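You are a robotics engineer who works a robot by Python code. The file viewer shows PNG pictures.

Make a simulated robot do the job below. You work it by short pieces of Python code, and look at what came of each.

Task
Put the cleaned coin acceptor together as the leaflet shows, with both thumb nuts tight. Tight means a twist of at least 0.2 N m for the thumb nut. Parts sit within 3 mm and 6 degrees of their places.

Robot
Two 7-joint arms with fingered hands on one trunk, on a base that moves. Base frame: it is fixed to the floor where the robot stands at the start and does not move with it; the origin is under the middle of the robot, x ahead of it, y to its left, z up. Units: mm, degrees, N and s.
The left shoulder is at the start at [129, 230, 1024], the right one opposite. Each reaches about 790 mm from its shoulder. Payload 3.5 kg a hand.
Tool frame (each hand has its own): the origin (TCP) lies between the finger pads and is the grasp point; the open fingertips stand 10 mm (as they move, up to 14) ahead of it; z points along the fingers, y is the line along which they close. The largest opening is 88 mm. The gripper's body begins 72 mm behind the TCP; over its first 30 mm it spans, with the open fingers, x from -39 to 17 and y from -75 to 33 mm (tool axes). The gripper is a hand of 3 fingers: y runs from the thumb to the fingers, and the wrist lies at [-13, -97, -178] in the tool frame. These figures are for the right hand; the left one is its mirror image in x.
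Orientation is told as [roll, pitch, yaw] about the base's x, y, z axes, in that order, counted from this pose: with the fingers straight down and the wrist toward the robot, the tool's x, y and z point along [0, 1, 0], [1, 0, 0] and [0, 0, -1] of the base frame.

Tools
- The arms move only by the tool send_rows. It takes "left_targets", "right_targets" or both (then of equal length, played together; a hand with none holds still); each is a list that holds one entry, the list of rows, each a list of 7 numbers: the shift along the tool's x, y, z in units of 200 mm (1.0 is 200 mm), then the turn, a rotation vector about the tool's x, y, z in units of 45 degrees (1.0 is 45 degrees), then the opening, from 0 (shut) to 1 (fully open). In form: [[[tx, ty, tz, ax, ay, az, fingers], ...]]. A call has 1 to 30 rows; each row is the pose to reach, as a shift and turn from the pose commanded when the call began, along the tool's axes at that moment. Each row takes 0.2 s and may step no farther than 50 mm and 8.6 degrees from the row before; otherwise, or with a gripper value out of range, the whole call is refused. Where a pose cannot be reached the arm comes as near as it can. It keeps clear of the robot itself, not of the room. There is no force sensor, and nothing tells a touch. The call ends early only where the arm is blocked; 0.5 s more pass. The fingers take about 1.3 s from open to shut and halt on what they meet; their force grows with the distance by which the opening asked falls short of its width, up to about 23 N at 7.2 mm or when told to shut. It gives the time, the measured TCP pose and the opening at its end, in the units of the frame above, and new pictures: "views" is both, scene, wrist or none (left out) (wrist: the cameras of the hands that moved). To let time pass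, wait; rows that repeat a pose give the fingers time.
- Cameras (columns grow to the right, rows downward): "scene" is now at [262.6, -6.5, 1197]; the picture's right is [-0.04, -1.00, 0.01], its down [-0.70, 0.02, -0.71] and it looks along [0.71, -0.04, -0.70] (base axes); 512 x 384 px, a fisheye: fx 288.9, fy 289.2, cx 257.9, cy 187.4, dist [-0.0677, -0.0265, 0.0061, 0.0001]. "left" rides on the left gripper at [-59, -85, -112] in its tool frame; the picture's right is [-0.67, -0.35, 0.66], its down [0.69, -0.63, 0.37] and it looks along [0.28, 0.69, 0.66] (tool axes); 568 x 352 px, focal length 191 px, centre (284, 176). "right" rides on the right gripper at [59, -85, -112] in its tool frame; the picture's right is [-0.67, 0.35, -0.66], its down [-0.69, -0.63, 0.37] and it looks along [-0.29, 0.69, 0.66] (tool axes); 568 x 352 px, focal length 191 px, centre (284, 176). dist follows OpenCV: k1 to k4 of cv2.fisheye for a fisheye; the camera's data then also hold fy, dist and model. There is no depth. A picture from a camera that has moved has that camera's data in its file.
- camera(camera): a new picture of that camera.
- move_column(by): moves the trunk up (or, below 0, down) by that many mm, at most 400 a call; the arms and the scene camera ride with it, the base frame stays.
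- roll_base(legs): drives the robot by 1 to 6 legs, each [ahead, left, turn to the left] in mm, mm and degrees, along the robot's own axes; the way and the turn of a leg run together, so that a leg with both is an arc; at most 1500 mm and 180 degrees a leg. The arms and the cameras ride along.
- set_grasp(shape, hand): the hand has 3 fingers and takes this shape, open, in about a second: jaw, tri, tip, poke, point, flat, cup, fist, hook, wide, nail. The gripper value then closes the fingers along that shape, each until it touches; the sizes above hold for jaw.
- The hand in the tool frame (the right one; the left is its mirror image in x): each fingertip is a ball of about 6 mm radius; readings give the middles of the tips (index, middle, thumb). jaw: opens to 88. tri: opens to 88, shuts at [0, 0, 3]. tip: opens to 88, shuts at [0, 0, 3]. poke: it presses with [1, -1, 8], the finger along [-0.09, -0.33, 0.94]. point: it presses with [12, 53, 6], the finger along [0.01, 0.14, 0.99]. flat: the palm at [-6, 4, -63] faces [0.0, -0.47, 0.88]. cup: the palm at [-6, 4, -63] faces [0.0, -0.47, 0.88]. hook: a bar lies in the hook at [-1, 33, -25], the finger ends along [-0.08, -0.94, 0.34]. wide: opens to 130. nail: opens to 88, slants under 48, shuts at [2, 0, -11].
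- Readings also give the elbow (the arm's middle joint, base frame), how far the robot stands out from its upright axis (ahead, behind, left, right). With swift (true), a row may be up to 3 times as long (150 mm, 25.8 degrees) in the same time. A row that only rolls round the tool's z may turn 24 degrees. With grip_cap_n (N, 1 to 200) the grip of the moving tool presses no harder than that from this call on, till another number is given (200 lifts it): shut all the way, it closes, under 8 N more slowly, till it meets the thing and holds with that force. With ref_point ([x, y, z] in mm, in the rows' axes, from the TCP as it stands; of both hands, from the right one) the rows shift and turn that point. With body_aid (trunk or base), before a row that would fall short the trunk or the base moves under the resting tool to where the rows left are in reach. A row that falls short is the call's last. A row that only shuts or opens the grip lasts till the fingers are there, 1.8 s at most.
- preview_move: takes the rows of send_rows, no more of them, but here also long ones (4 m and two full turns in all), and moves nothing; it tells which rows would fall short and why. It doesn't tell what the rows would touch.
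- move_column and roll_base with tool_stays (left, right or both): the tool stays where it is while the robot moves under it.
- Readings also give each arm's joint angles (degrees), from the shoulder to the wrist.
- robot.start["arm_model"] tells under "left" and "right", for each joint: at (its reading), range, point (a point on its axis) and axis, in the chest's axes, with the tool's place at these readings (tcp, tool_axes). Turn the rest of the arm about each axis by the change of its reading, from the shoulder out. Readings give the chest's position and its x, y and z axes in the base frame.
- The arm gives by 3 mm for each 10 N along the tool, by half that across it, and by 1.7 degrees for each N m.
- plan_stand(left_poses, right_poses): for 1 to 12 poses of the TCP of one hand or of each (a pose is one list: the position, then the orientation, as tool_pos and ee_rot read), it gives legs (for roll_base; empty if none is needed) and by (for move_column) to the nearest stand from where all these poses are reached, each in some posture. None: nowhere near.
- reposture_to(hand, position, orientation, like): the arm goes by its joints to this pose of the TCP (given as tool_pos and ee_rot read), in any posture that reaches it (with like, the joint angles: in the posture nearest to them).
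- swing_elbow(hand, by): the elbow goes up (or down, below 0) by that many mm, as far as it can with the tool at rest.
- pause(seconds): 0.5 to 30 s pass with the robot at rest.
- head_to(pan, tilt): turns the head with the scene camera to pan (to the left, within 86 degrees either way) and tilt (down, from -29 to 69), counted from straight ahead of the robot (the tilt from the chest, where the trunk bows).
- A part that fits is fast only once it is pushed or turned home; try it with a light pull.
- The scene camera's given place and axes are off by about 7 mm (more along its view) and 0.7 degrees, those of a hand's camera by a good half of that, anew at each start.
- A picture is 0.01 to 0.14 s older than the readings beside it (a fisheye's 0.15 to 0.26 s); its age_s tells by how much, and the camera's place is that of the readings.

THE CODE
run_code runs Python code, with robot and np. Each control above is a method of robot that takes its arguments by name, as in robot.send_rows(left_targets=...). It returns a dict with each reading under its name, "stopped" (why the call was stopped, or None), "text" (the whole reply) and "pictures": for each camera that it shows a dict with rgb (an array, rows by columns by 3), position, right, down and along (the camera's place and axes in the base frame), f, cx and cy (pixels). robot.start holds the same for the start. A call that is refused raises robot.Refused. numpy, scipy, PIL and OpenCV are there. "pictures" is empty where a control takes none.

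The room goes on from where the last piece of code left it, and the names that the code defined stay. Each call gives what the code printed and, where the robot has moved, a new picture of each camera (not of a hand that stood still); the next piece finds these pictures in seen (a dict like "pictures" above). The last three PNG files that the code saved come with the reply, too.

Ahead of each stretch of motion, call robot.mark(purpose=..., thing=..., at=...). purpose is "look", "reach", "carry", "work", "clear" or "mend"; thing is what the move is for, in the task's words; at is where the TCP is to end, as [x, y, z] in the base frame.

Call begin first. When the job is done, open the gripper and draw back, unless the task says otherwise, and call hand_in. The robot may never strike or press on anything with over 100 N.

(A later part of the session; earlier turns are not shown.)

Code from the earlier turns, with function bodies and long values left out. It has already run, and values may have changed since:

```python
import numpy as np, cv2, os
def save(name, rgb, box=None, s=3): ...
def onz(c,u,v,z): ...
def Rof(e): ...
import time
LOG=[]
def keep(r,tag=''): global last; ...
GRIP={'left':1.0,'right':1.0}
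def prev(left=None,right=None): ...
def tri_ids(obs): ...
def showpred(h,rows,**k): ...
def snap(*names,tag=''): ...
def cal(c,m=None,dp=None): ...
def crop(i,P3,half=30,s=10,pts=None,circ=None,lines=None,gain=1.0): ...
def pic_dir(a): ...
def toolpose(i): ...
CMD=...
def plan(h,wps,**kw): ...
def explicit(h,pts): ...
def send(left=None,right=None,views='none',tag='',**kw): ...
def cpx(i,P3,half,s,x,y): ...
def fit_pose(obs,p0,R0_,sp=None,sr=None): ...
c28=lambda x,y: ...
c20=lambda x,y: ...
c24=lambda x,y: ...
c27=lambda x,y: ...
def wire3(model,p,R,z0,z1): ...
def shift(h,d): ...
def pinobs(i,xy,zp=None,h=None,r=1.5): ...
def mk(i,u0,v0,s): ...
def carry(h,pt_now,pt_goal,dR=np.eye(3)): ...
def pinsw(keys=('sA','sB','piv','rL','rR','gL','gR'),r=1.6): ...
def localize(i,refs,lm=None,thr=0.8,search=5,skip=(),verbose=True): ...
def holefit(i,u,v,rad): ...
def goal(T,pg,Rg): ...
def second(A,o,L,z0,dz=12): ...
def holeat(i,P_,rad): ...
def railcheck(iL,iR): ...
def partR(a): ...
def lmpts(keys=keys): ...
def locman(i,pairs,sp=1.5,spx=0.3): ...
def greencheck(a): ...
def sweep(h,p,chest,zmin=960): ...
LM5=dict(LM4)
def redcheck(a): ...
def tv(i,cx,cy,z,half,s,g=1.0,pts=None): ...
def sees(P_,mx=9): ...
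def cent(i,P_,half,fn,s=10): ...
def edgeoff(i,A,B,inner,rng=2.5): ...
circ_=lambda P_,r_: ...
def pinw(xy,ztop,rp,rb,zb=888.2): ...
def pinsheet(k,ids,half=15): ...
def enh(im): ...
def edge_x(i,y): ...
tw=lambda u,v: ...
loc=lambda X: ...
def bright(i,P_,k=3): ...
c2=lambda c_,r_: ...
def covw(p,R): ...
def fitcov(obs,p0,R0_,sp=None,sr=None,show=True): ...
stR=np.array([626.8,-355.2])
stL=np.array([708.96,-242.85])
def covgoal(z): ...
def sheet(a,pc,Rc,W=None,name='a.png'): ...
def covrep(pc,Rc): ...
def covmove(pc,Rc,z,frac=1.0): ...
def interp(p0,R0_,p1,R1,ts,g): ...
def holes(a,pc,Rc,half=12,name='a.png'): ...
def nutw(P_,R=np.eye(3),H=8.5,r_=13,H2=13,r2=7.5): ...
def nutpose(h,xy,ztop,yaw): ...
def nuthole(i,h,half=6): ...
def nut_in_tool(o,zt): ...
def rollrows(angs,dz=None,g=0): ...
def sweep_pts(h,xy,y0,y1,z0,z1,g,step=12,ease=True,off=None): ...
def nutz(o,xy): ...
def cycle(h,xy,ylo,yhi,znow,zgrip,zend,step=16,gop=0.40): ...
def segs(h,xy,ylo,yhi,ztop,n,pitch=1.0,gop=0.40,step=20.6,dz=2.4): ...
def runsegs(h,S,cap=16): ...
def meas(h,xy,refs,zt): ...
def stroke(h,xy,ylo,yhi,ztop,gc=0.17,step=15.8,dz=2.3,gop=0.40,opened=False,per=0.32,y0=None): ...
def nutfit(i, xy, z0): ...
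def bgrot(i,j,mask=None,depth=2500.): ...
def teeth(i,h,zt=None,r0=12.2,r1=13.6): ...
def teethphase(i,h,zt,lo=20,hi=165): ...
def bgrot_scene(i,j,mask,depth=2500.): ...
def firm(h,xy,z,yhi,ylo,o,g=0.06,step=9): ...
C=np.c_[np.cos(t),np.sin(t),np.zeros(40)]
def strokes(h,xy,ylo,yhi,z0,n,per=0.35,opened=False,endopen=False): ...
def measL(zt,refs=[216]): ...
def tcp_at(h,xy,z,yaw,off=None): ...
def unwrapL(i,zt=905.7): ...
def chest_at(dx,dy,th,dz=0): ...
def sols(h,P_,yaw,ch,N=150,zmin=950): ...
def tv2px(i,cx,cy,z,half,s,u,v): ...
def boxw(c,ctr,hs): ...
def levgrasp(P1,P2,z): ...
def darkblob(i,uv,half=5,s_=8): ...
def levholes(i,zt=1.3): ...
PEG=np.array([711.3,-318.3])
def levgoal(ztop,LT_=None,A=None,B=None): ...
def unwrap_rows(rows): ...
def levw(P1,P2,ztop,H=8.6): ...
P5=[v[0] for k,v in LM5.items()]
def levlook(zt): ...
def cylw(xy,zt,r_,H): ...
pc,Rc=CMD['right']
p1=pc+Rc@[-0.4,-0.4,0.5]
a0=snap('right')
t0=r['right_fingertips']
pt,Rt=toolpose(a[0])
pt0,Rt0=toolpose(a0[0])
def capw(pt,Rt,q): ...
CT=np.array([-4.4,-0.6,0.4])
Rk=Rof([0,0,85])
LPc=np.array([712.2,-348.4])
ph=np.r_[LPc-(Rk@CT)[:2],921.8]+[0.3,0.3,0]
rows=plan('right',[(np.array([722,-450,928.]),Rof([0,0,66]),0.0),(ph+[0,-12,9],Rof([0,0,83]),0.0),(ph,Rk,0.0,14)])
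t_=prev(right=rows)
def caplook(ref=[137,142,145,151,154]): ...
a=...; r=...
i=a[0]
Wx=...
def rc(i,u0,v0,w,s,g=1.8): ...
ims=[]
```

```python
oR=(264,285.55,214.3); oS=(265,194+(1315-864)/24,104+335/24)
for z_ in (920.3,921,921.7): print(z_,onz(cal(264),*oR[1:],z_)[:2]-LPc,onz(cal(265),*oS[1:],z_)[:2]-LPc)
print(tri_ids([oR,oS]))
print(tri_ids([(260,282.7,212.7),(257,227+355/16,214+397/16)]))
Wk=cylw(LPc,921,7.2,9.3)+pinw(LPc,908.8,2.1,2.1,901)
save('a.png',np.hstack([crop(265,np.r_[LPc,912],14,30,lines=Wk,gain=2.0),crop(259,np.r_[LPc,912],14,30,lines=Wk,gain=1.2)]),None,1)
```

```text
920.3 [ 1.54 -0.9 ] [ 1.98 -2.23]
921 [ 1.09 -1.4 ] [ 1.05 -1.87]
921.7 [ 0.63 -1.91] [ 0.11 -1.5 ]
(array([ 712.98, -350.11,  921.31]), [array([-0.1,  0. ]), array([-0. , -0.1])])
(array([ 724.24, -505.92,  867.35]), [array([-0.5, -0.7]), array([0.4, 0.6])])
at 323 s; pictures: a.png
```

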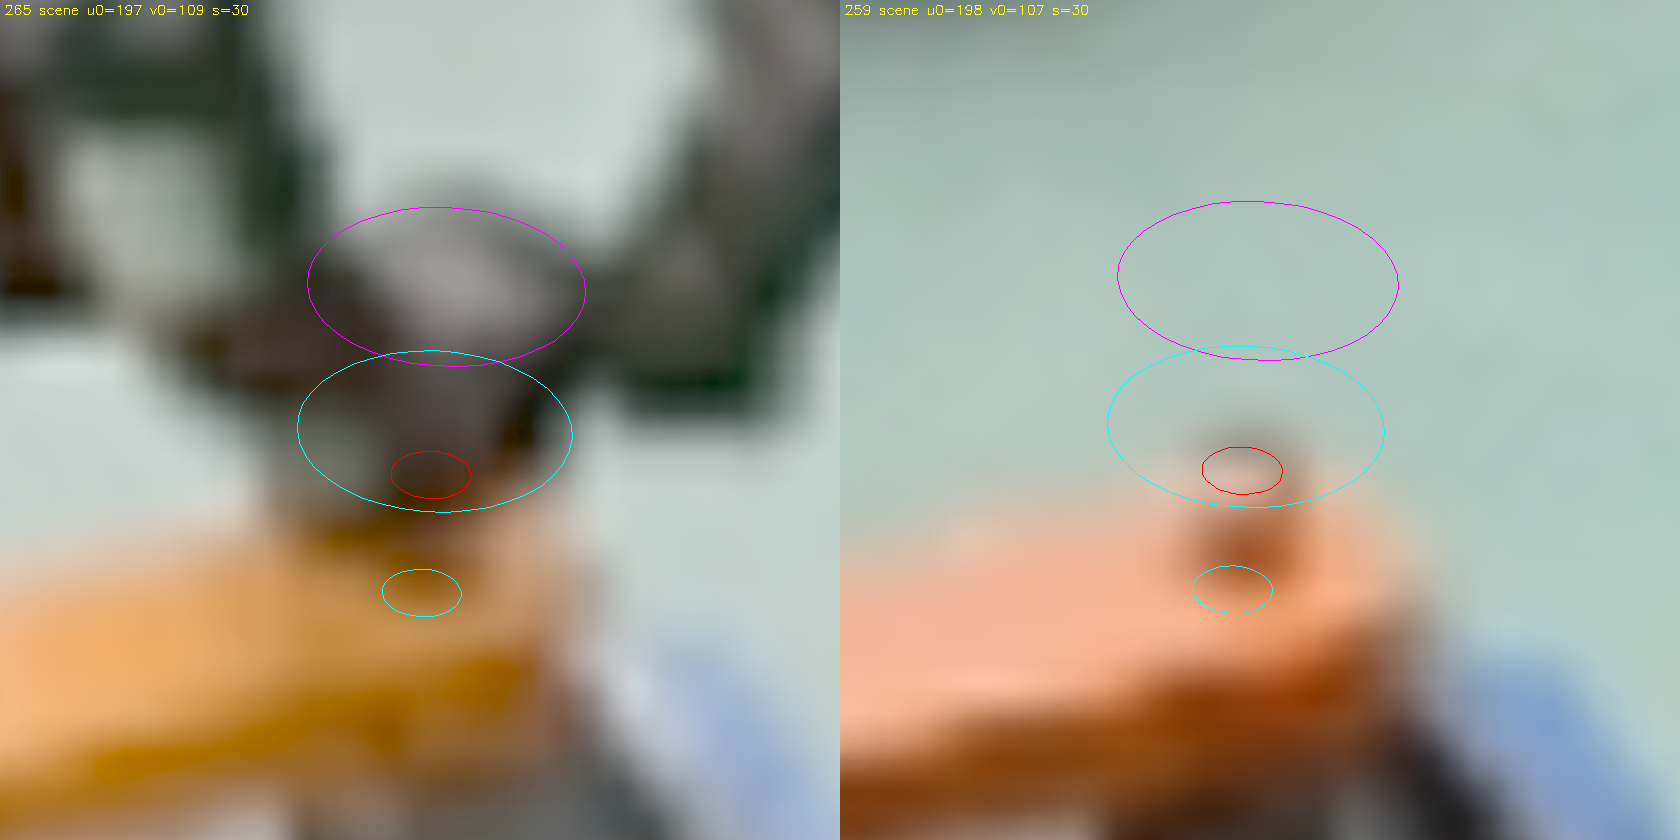

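```python
p0,Rk=CMD['right']; p1=p0+[-0.6,1.5,0]
CT=np.array([-5.2,-0.1,0.6]); LPc=np.array([712.4,-348.6])
robot.mark(purpose='carry',thing='black cap',at=list(map(float,p1-[0,0,6.3])))
r=send(right=explicit('right',[(p1-[0,0,d_],Rk,0.0) for d_ in (1,2.2,3.5,5,6.3)]),grip_cap_n=7); time.sleep(0.2)
a=caplook([264])
save('b.png',np.hstack([rc(j,264,197,32,20) for j in (264,a[0])]),None,1)
```

```text
t 324.0 stopped None chest [184.6, -165.0, 998.6]
  right cmd [ 707.6 -345.6  915.5] [ 0.  0. 85.] read-cmd [ 0.7 -2.2 -0.8] [ 0.21  0.08 -0.3 ] gap 8.4 elb [478.5, -590.2, 996.2] 
    q [89.3, 64.3, -42.4, 83.8, 142.7, -100.8, -11.8] tips [[4.7, 5.7, 2.9], [-9.4, 10.0, 3.1], [-0.1, -11.2, 1.4]]
snap {'right': 267, 'scene': 268, 'left': 269}
267 right dp [-0.6  -1.27 -1.38  0.01  0.   -0.  ] {'tabL': 0.7, 'tabR': 0.0, 'bFL': 0.0, 'bFR': 0.0, 'pFR': 0.1, 'gLh': 0.3, 'gRh': 0.3, 'rLh': 0.9, 'rRh': 0.3, 'pivh': 0.1, 'sB': 0.2}
   tool [ 706.48 -348.    915.9 ] [ 0.12 -0.17 84.77] tool-cmd [-1.09 -2.38  0.4 ]
[ 706.48 -348.    915.9 ] cap top [ 711.65 -348.57  915.29]
at 324 s; pictures: scene, right, a.png, b.png
```

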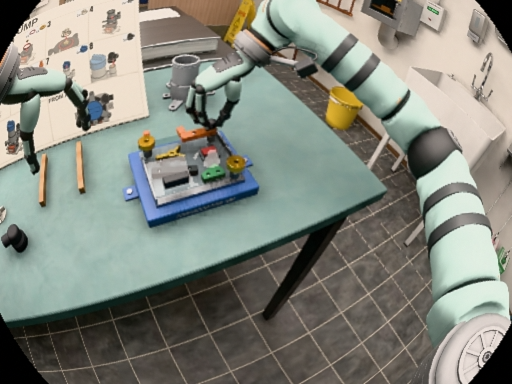

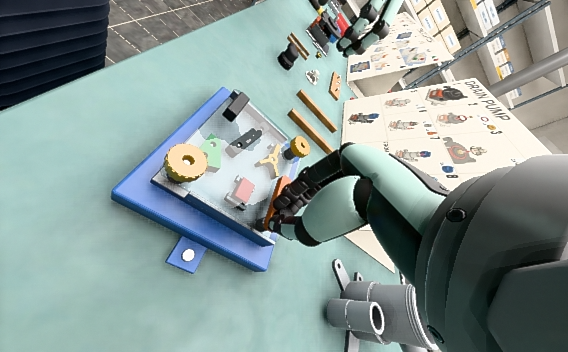

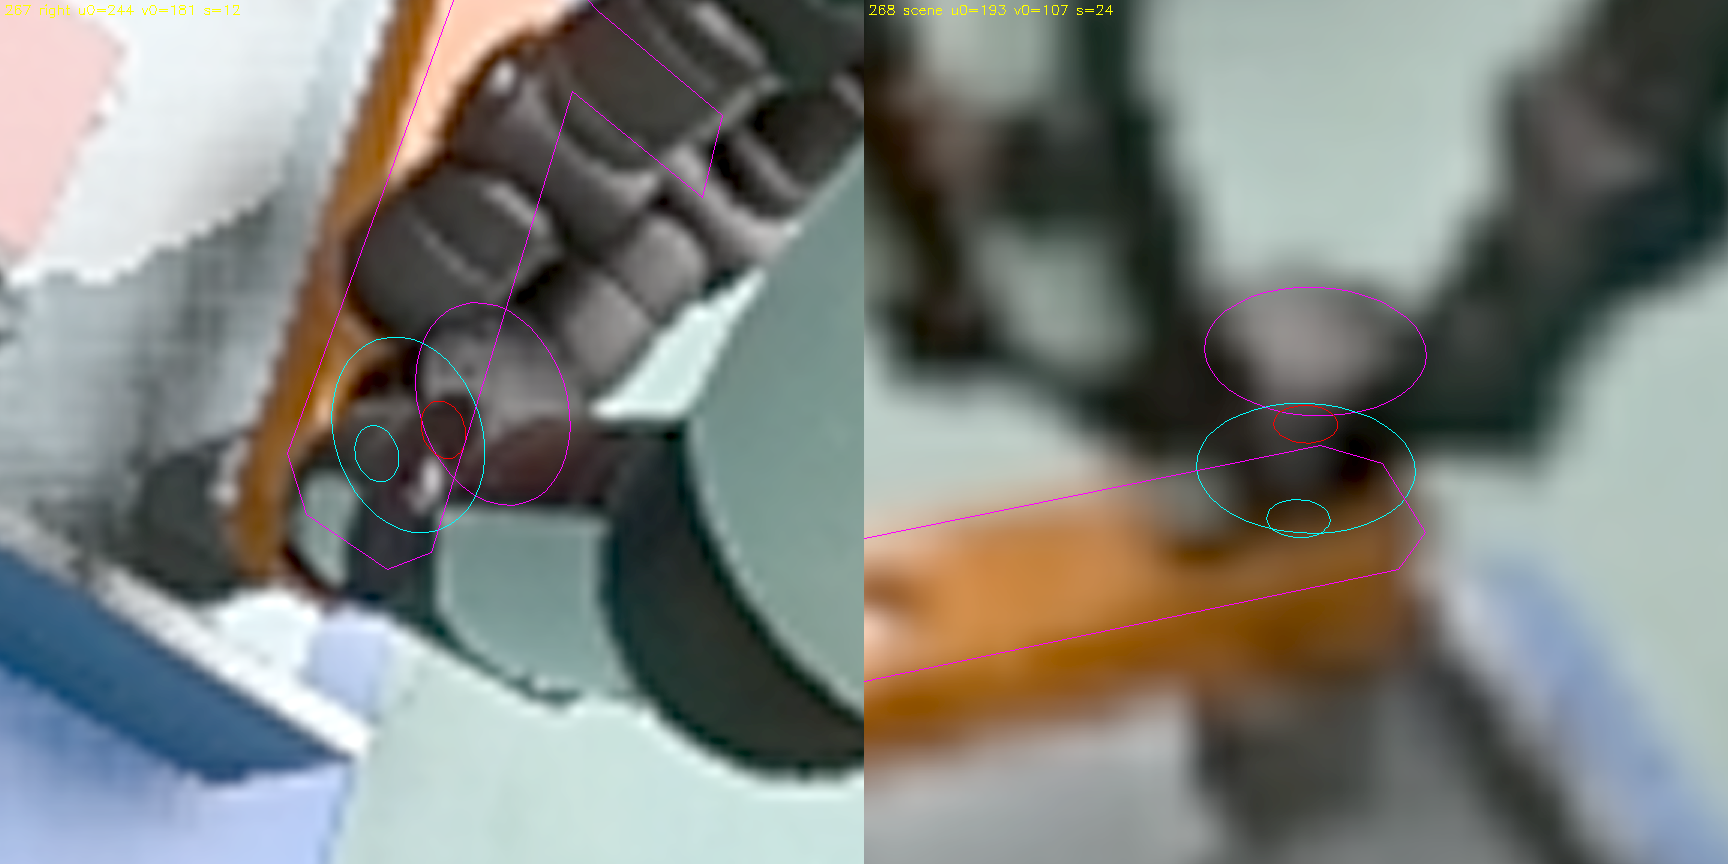

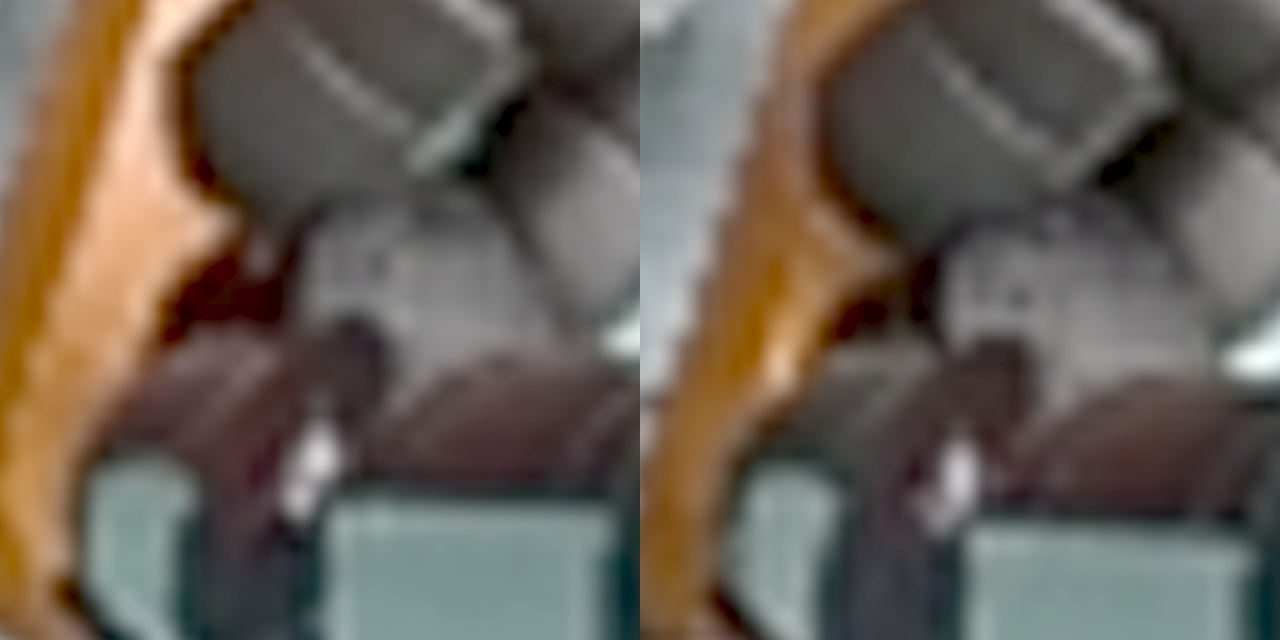

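```python
oR=(267,285.6,215.7); oS=(268,193+(1310-864)/24,107+340/24)
print(tri_ids([oR,oS]))
for z_ in (915,916,917): print(z_,onz(cal(267),*oR[1:],z_)[:2]-LPc,onz(cal(268),*oS[1:],z_)[:2]-LPc)
Wk=cylw(LPc,915.3,7.2,9.3)+pinw(LPc,908.8,2.1,2.1,901)
save('a.png',np.hstack([crop(268,np.r_[LPc,909],14,30,lines=Wk,gain=2.0),crop(267,np.r_[LPc,909],21,20,lines=Wk,gain=2.0)]),None,1)
save('b.png',np.hstack([crop(268,np.r_[LPc,909],14,30,gain=2.0),crop(267,np.r_[LPc,909],21,20,gain=2.0)]),None,1)
```

```text
(array([ 712.94, -348.82,  914.9 ]), [array([ 0.3, -0. ]), array([0.1, 0.1])])
915 [ 0.2  -0.51] [ 0.8  -0.17]
916 [-0.45 -1.22] [-0.51  0.33]
917 [-1.1  -1.94] [-1.82  0.84]
at 324 s; pictures: a.png, b.png
```

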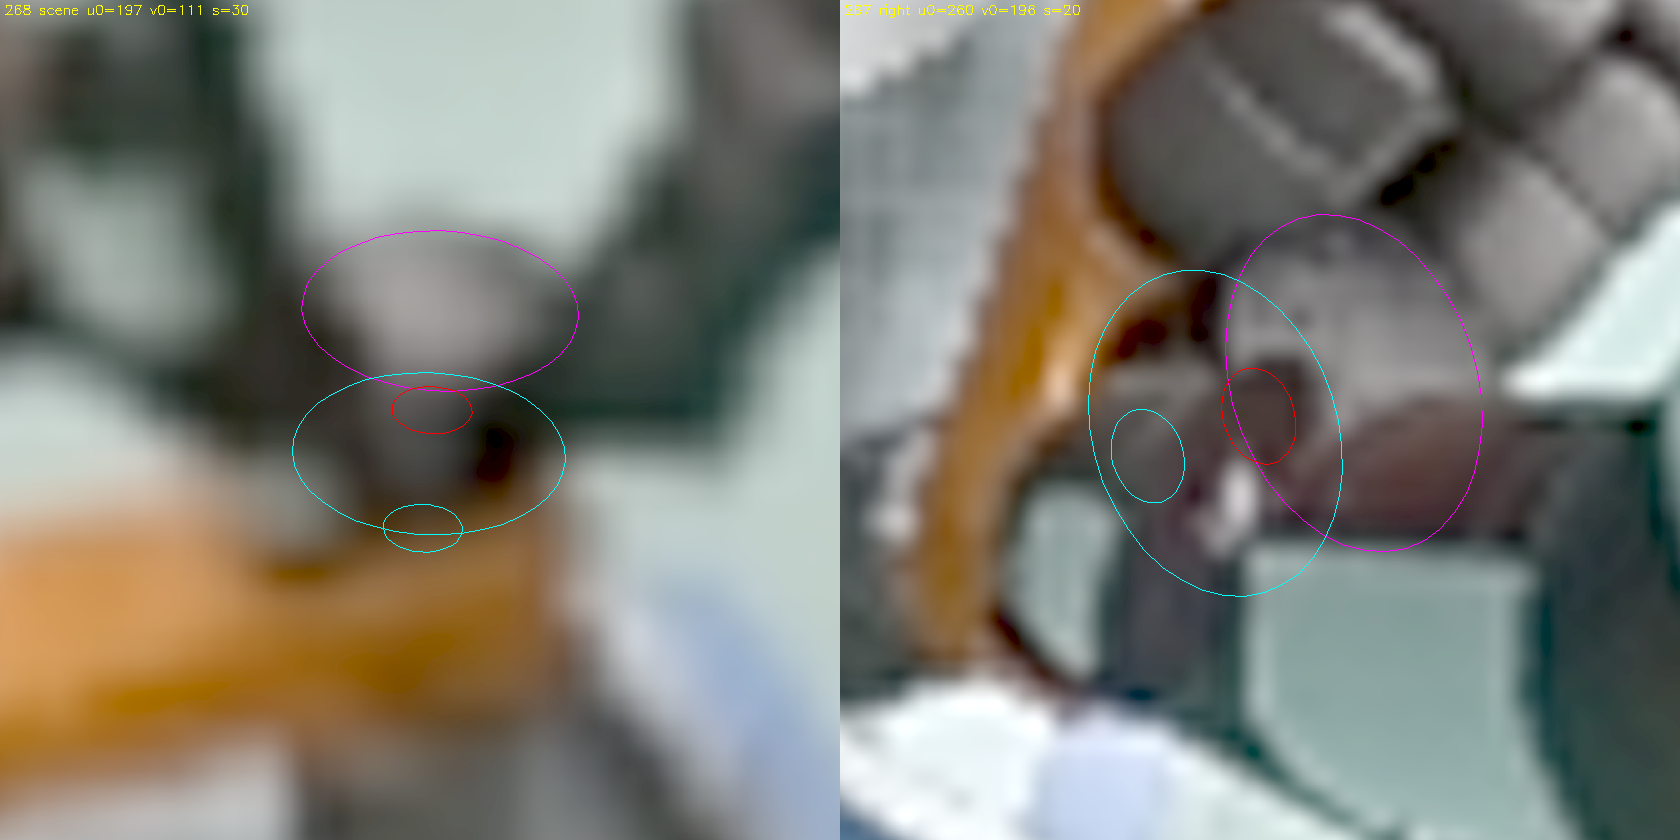

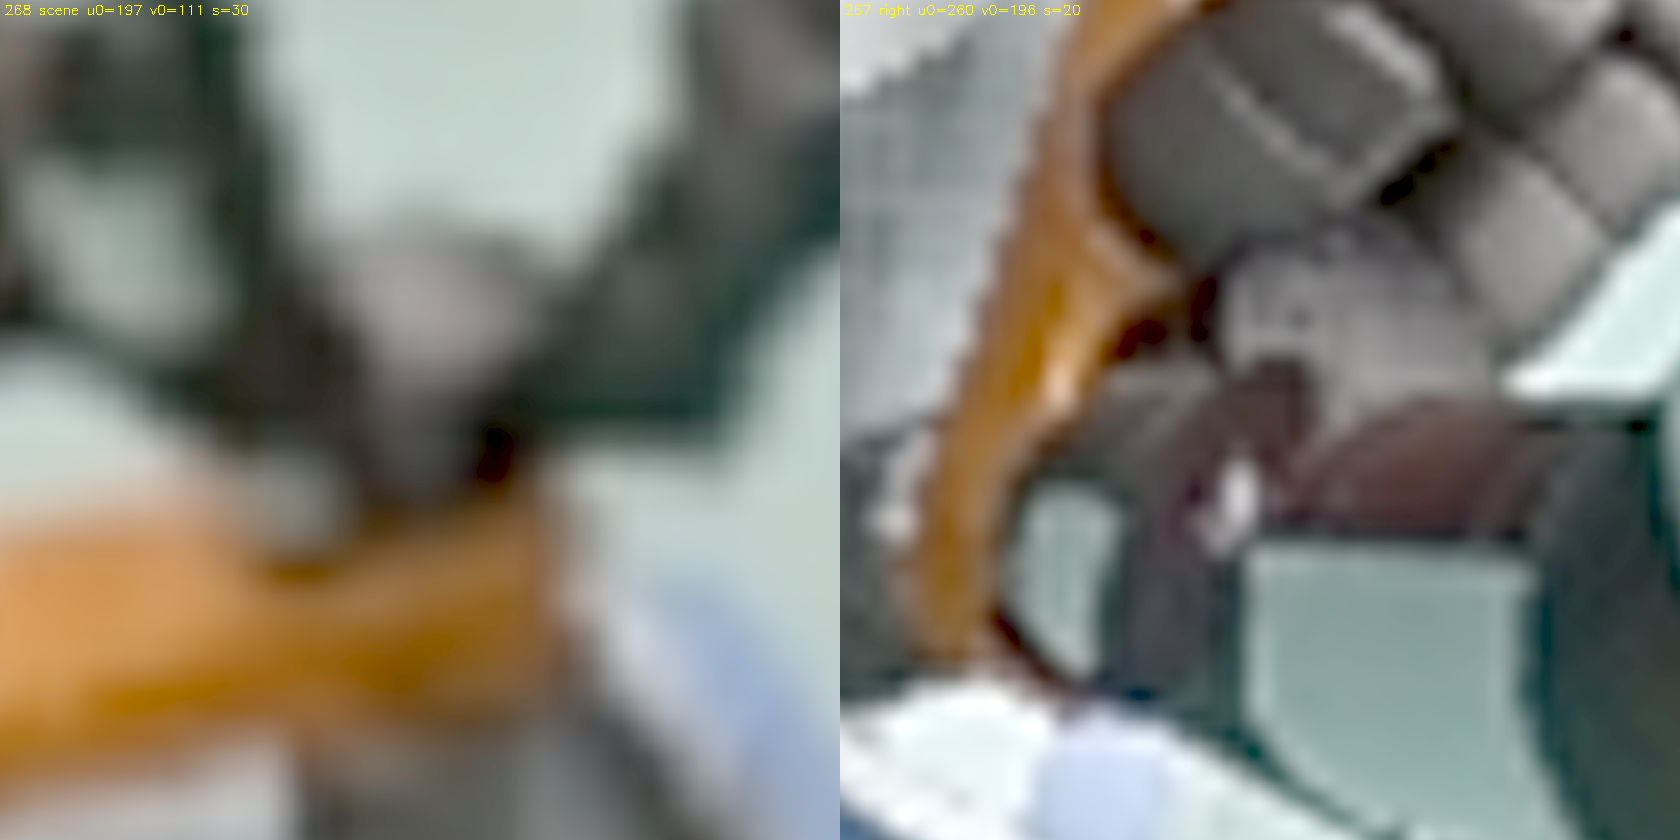

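```python
p0,Rk=CMD['right']; p1=p0+[0,-0.4,0]
robot.mark(purpose='work',thing='black cap',at=list(map(float,p1-[0,0,5.6])))
r=send(right=explicit('right',[(p1-[0,0,d_],Rk,0.0) for d_ in (1.5,3,4.4,5.6)]),grip_cap_n=7); time.sleep(0.2)
CT=np.array([-5.4,-0.9,0.8])
a=caplook([264,267])
save('b.png',np.hstack([rc(j,264,197,32,20) for j in (267,a[0])]),None,1)
```

```text
t 324.8 stopped None chest [184.4, -165.1, 998.6]
  right cmd [ 707.6 -346.   909.9] [ 0.  0. 85.] read-cmd [-1.5 -1.5  1.9] [ 0.21  0.08 -0.3 ] gap 8.5 elb [476.6, -592.1, 993.4] 
    q [88.7, 64.3, -42.3, 84.1, 142.3, -100.3, -12.2] tips [[4.7, 5.7, 2.9], [-9.4, 10.0, 3.1], [-0.3, -10.6, 1.7]]
snap {'right': 270, 'scene': 271, 'left': 272}
270 right dp [ 0.19  0.42 -0.58 -0.01  0.01  0.  ] {'tabL': 0.8, 'tabR': 0.0, 'bFL': 0.2, 'bFR': 0.1, 'pFR': 0.1, 'gLh': 0.4, 'gRh': 0.3, 'rLh': 0.9, 'rRh': 0.2, 'pivh': 0.2, 'sB': 0.0}
   tool [ 706.3  -348.11  912.19] [ 0.11 -0.21 84.75] tool-cmd [-1.27 -2.09  2.29]
[ 706.3  -348.11  912.19] cap top [ 711.59 -349.49  911.37]
at 325 s; pictures: scene, right, a.png, b.png
```

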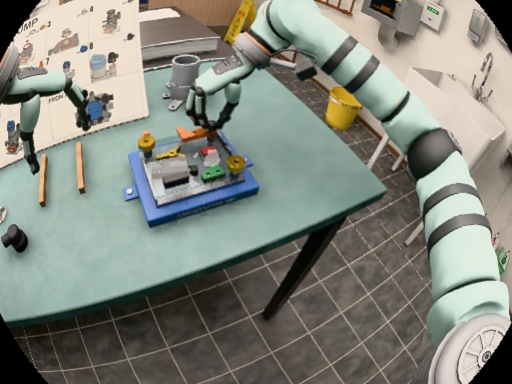

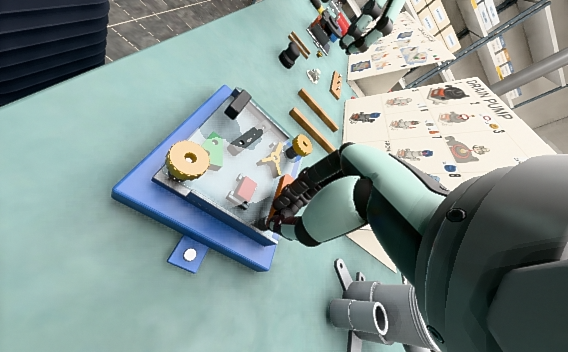

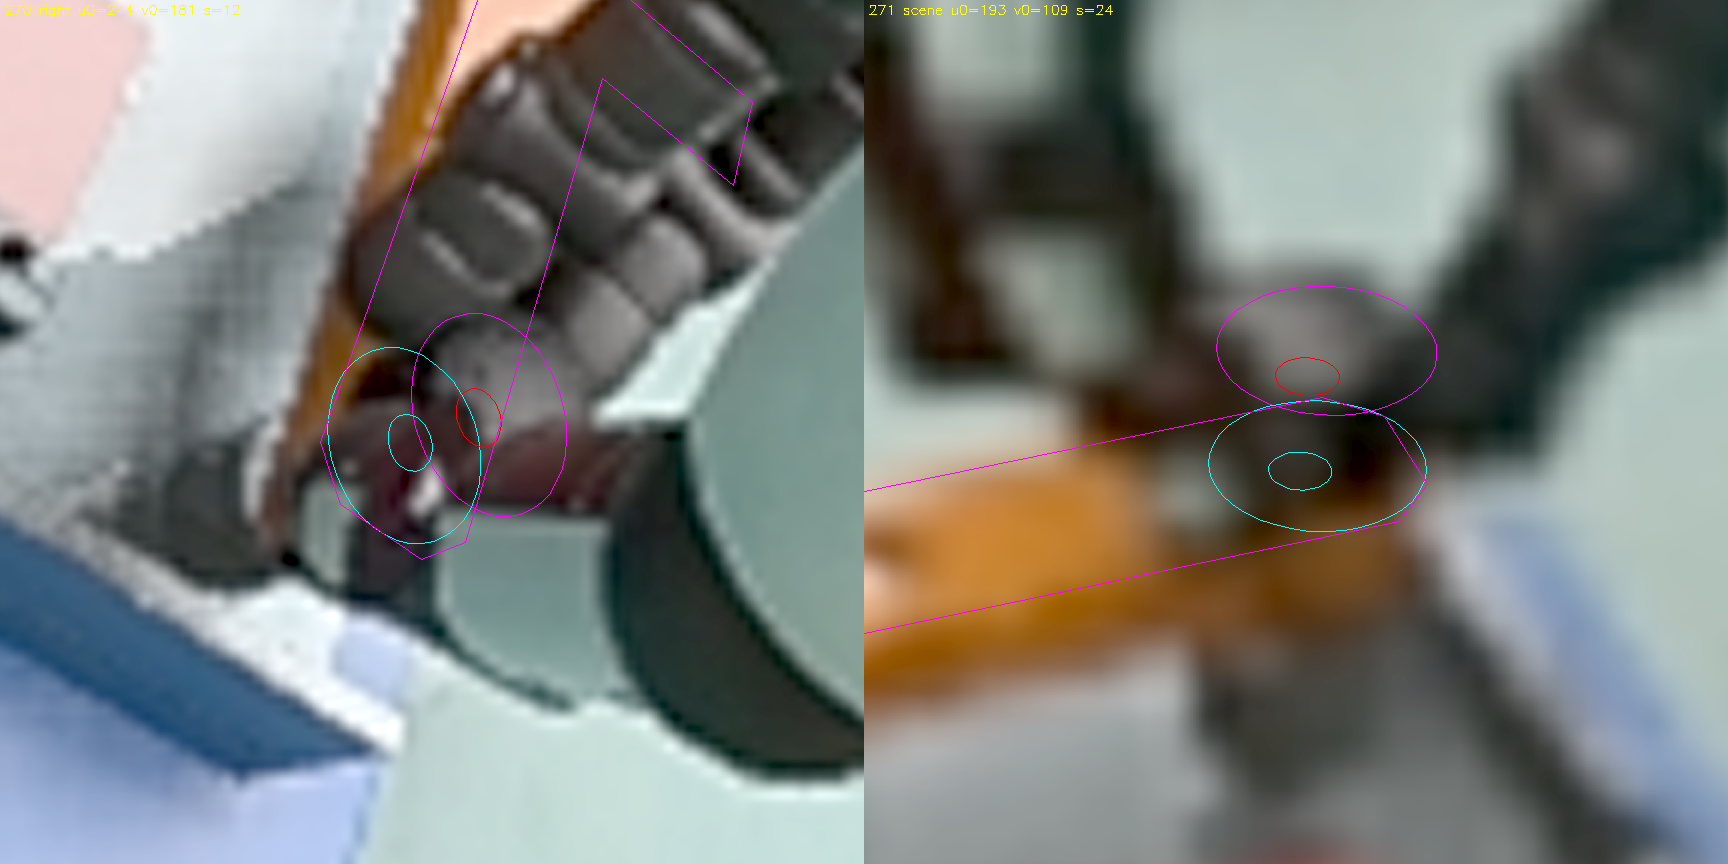

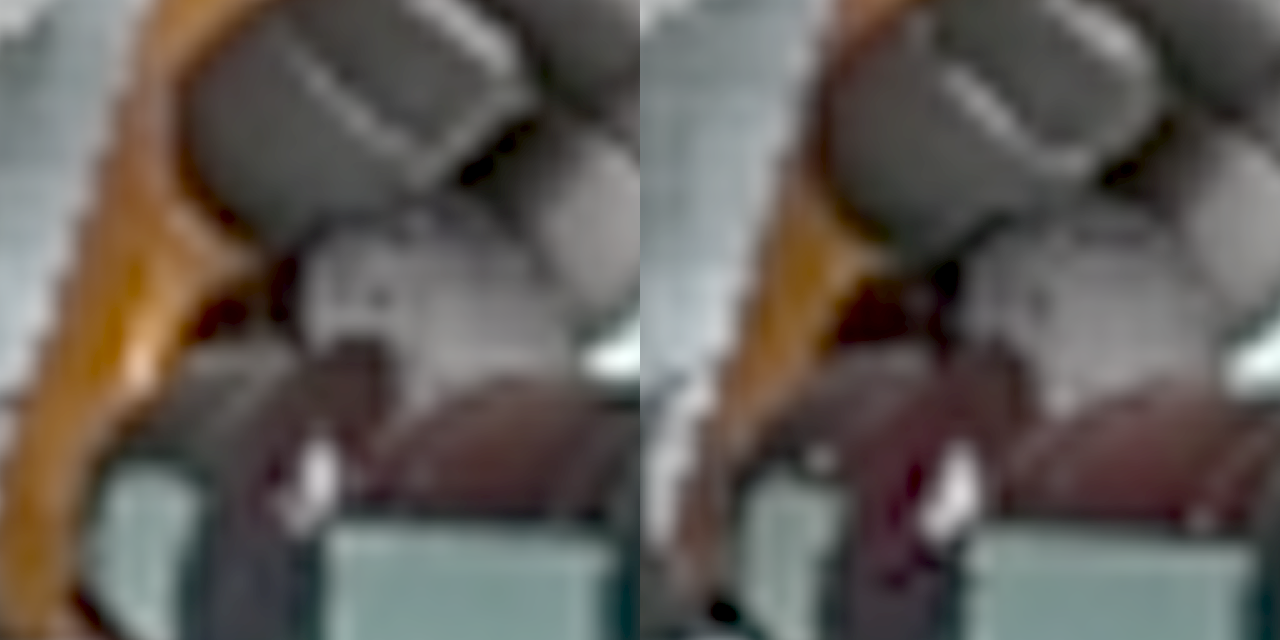

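```python
p0,Rk=CMD['right']; bias=np.array([-1.0,-2.2,0.3])
pk=np.r_[LPc-(Rk@[1,-1,0])[:2],911.8+8]-bias; print(pk,p0)
robot.mark(purpose='clear',thing='black cap',at=list(map(float,pk+[0,0,14])))
r=send(right=explicit('right',[(p0+[0,0,2],Rk,0.2),(p0+[0,0,2],Rk,0.38),(p0+[0,0,10],Rk,0.4),(pk+[0,0,8],Rk,0.4),(pk+[0,0,14],Rk,0.4)]))
time.sleep(0.2); a=snap('right','scene','left'); localize(a[1],[210,166],LM5,skip=('stL','knob','long','stRtop','bossR'),verbose=False); localize(a[0],[264,267],LM5,thr=0.7,skip=('stL','long','stRtop','bossR'))
def capview(a,zt,zl=901.2):
    Wk=cylw(LPc,zt,7.2,9.3)+levw(np.r_[LPc,0],np.r_[PEG,0],zl)[:2]; Pc=np.r_[LPc+[0,8],905]
    save('a.png',np.hstack([crop(a[0],Pc,36,12,lines=Wk,gain=1.6),crop(a[1],Pc,18,24,lines=Wk,gain=1.6)]),None,1)
    save('b.png',np.hstack([crop(a[0],Pc,36,12,gain=1.6),crop(a[2],Pc,18,24,lines=Wk,gain=1.6)]),None,1)
capview(a,911.8); aPre=a
```

```text
[ 714.48 -345.49  919.5 ] [ 707.57 -346.02  909.9 ]
t 327.1 stopped None chest [184.5, -164.9, 998.6]
  right cmd [ 714.5 -345.5  933.5] [ 0.  0. 85.] read-cmd [-0.1  0.7  0.6] [ 0.21  0.08 -0.3 ] gap 35.6 elb [480.6, -580.7, 1006.8] 
    q [92.5, 63.2, -43.1, 80.4, 144.5, -103.6, -10.9] tips [[4.9, 22.2, 3.3], [-9.3, 22.5, 3.0], [-0.8, -24.1, 1.4]]
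snap {'right': 273, 'scene': 274, 'left': 275}
273 right dp [-1.34  0.86 -1.16 -0.   -0.02 -0.01] {'tabR': 0.2, 'bFL': 0.2, 'bFR': 0.4, 'pFR': 0.0, 'gRh': 0.9, 'pivh': 0.1, 'sB': 0.2}
   tool [ 713.57 -346.81  933.56] [ 0.14 -0.18 84.81] tool-cmd [-0.91 -1.32  0.06]
at 327 s; pictures: scene, right, a.png, b.png
```

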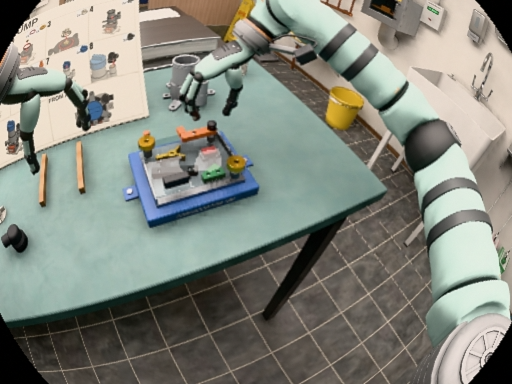

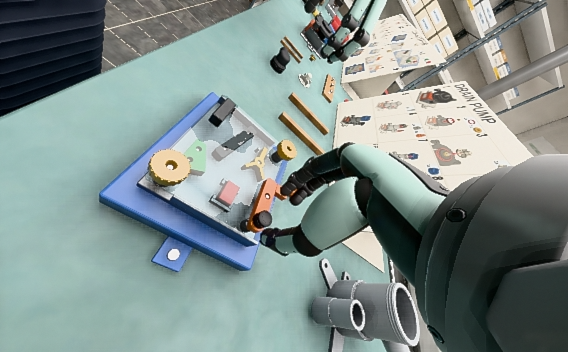

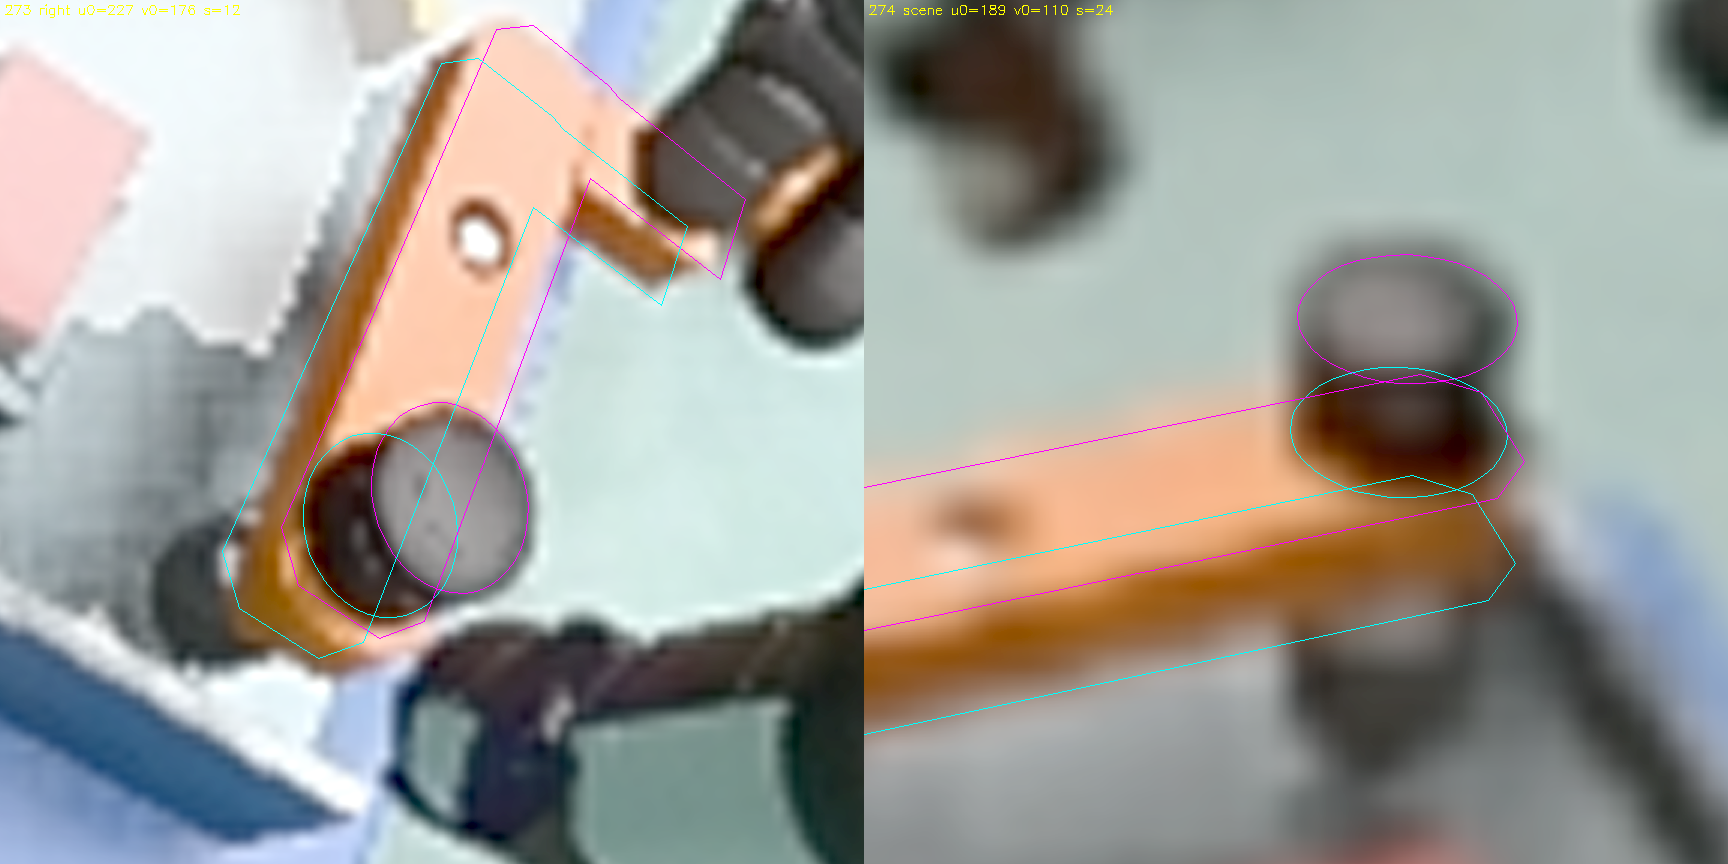

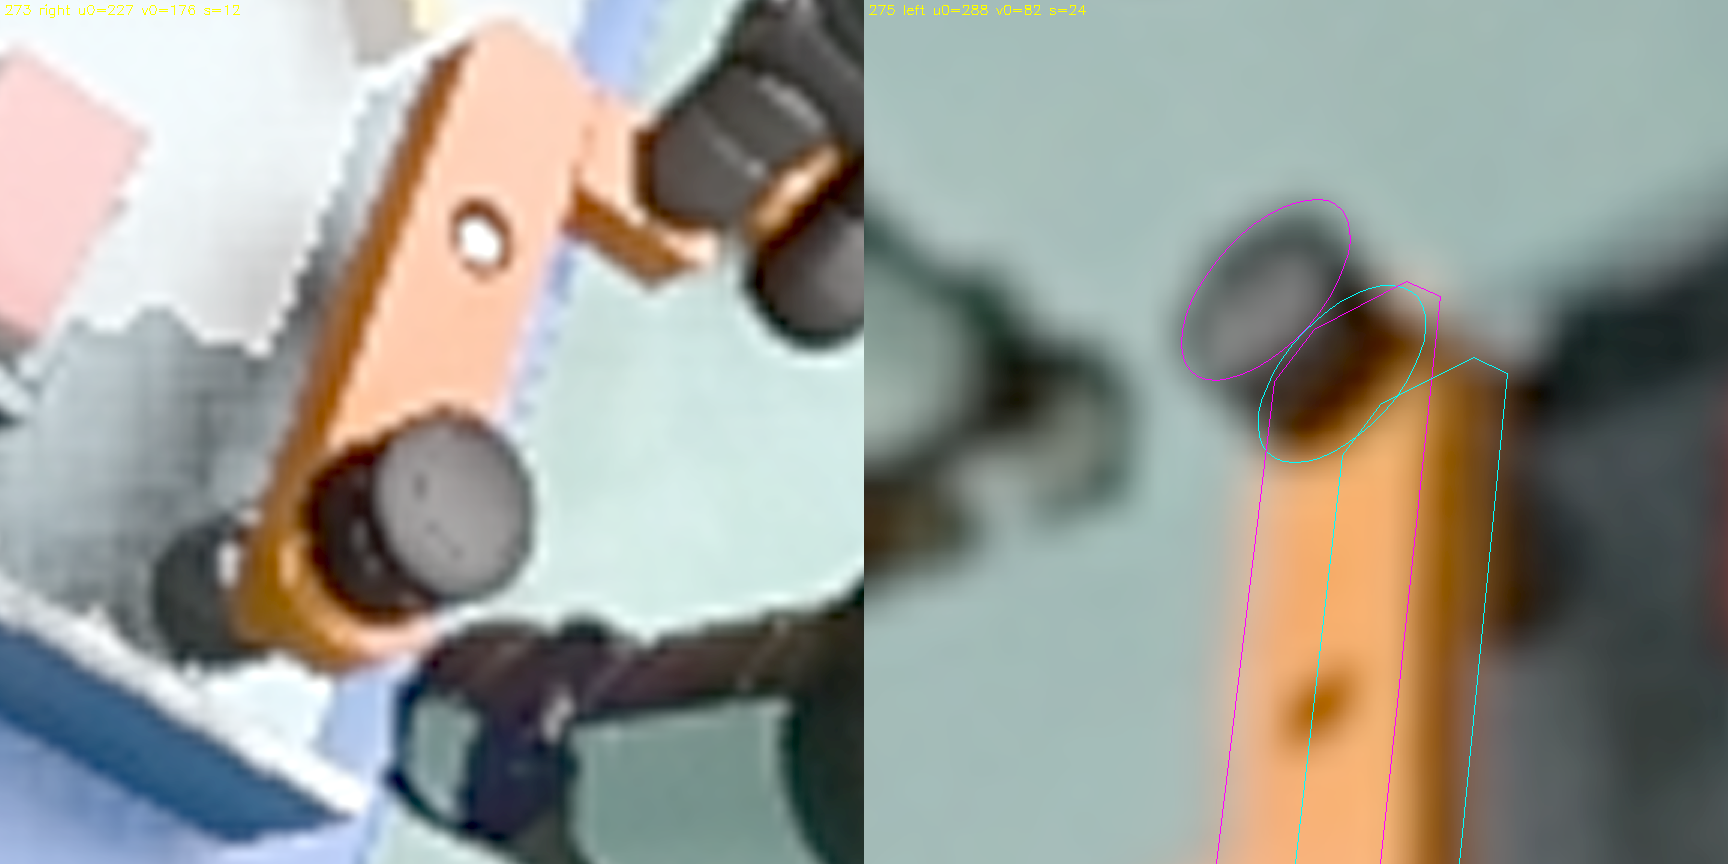

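```python
robot.mark(purpose='reach',thing='black cap',at=list(map(float,CMD['right'][0])))
r=keep(robot.set_grasp(shape='poke',hand='right'),''); GRIP['right']=1.0
print(r['right_fingertips'],r['right_finger_gap'],r['right_tool_pos'])
a=snap('right','scene'); localize(a[1],[210,166],LM5,skip=('stL','knob','long','stRtop','bossR'),verbose=False); localize(a[0],[273],LM5,thr=0.7,skip=('stL','long','stRtop','bossR'))
pt,Rt=toolpose(a[0]); tp=[(pt+Rt@np.array(t_),5.5) for t_ in r['right_fingertips']]; print(tp[0][0])
Wk=cylw(LPc,911.9,7.2,9.3)+[np.array([np.r_[LPc,911.9],np.r_[LPc,935]])]
save('a.png',np.hstack([crop(a[0],np.r_[LPc,922],48,9,lines=Wk,circ=tp,gain=1.6),crop(a[1],np.r_[LPc,922],27,16,lines=Wk,circ=tp,gain=1.6)]),None,1)
```

```text
[[1.2, 5.1, 3.7], [-7.7, -2.5, -35.6], [10.5, 0.6, -31.1]] 0.0 [714.5, -344.8, 933.9]
snap {'right': 276, 'scene': 277}
276 right dp [-1.37  0.87 -1.22 -0.01 -0.01 -0.  ] {'tabR': 0.0, 'bFL': 0.1, 'bFR': 0.1, 'pFR': 0.1, 'gLh': 0.0, 'gRh': 0.1, 'rLh': 0.0, 'rRh': 0.1, 'pivh': 0.1, 'sB': 0.1}
   tool [ 713.69 -346.87  933.39] [ 0.12 -0.19 84.8 ] tool-cmd [-0.8  -1.38 -0.11]
[ 712.95 -341.67  929.71]
at 329 s; pictures: scene, right, a.png
```

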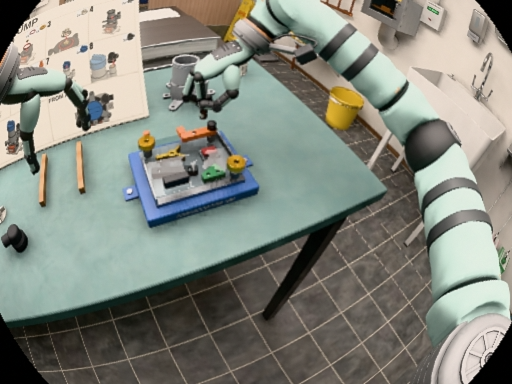

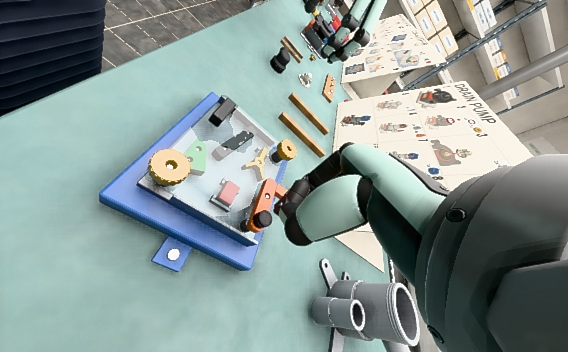

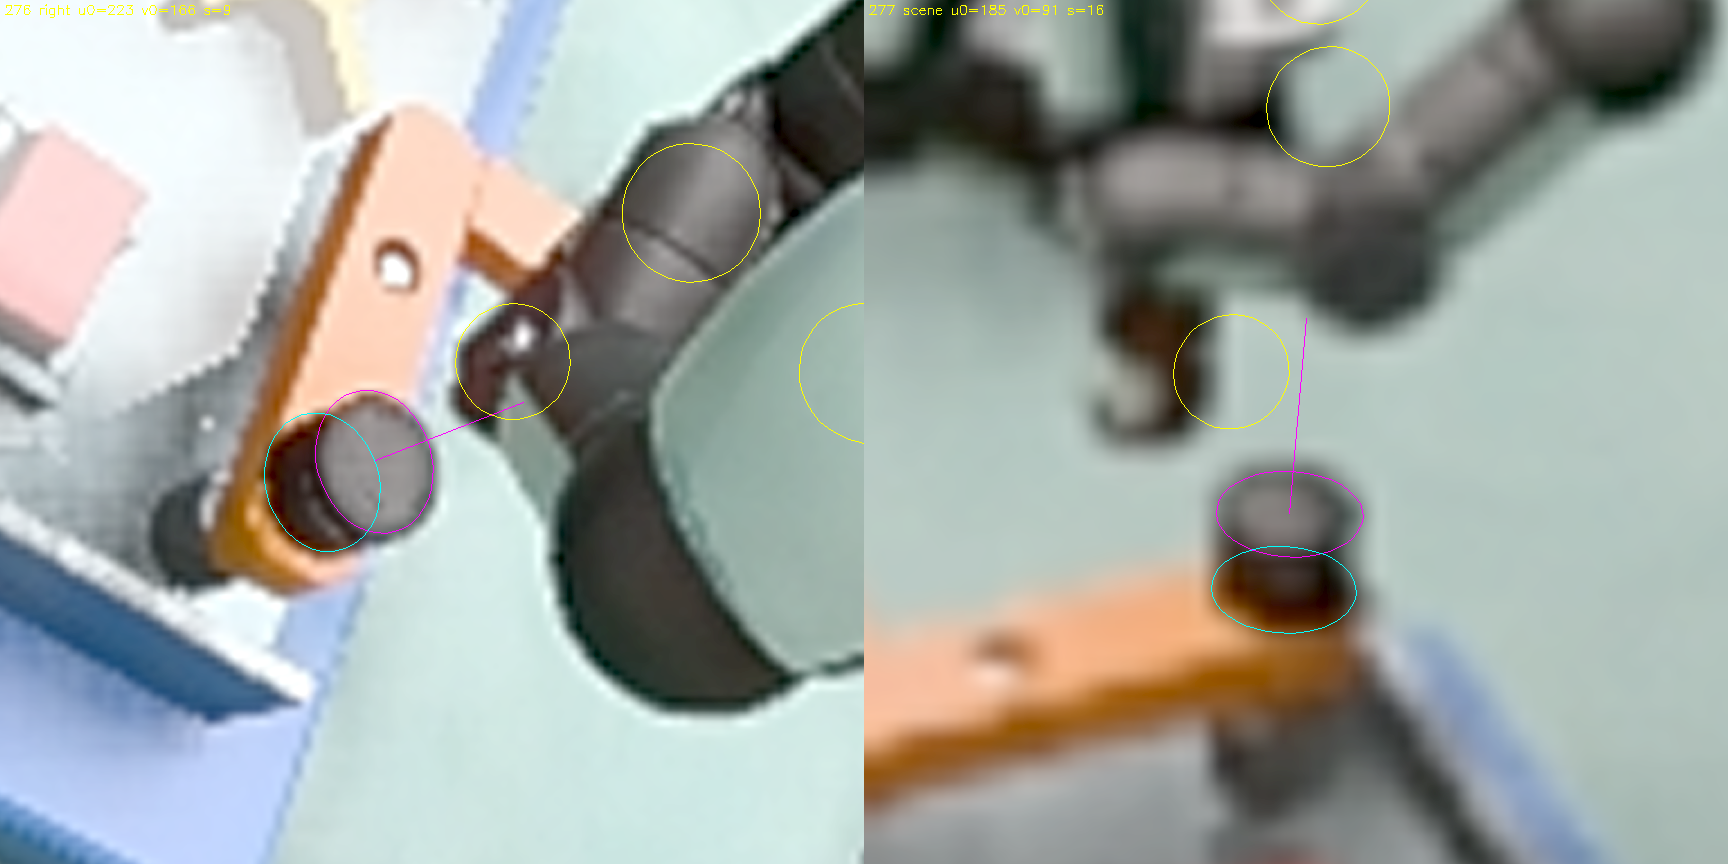

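```python
time.sleep(0.4); rr=robot.camera(camera='right'); print(rr.get('right_fingertips'),rr.get('right_tool_pos'))
a=snap('right','scene'); localize(a[1],[210,166],LM5,skip=('stL','knob','long','stRtop','bossR'),verbose=False); localize(a[0],[273],LM5,thr=0.7,skip=('stL','long','stRtop','bossR'))
pt,Rt=toolpose(a[0]); tp=[(pt+Rt@np.array([1.2,1,3.]),5.5)]
save('a.png',np.hstack([crop(a[0],np.r_[LPc,922],48,9,lines=Wk,circ=tp,gain=1.6),crop(a[1],np.r_[LPc,922],27,16,lines=Wk,circ=tp,gain=1.6)]),None,1)
```

```text
None None
snap {'right': 278, 'scene': 279}
278 right dp [-1.37  0.87 -1.21 -0.01 -0.01 -0.  ] {'tabR': 0.0, 'bFL': 0.1, 'bFR': 0.1, 'pFR': 0.1, 'gLh': 0.0, 'gRh': 0.1, 'rLh': 0.0, 'rRh': 0.1, 'pivh': 0.1, 'sB': 0.1}
   tool [ 713.69 -346.87  933.39] [ 0.12 -0.19 84.8 ] tool-cmd [-0.8  -1.38 -0.11]
at 329 s; pictures: a.png
```

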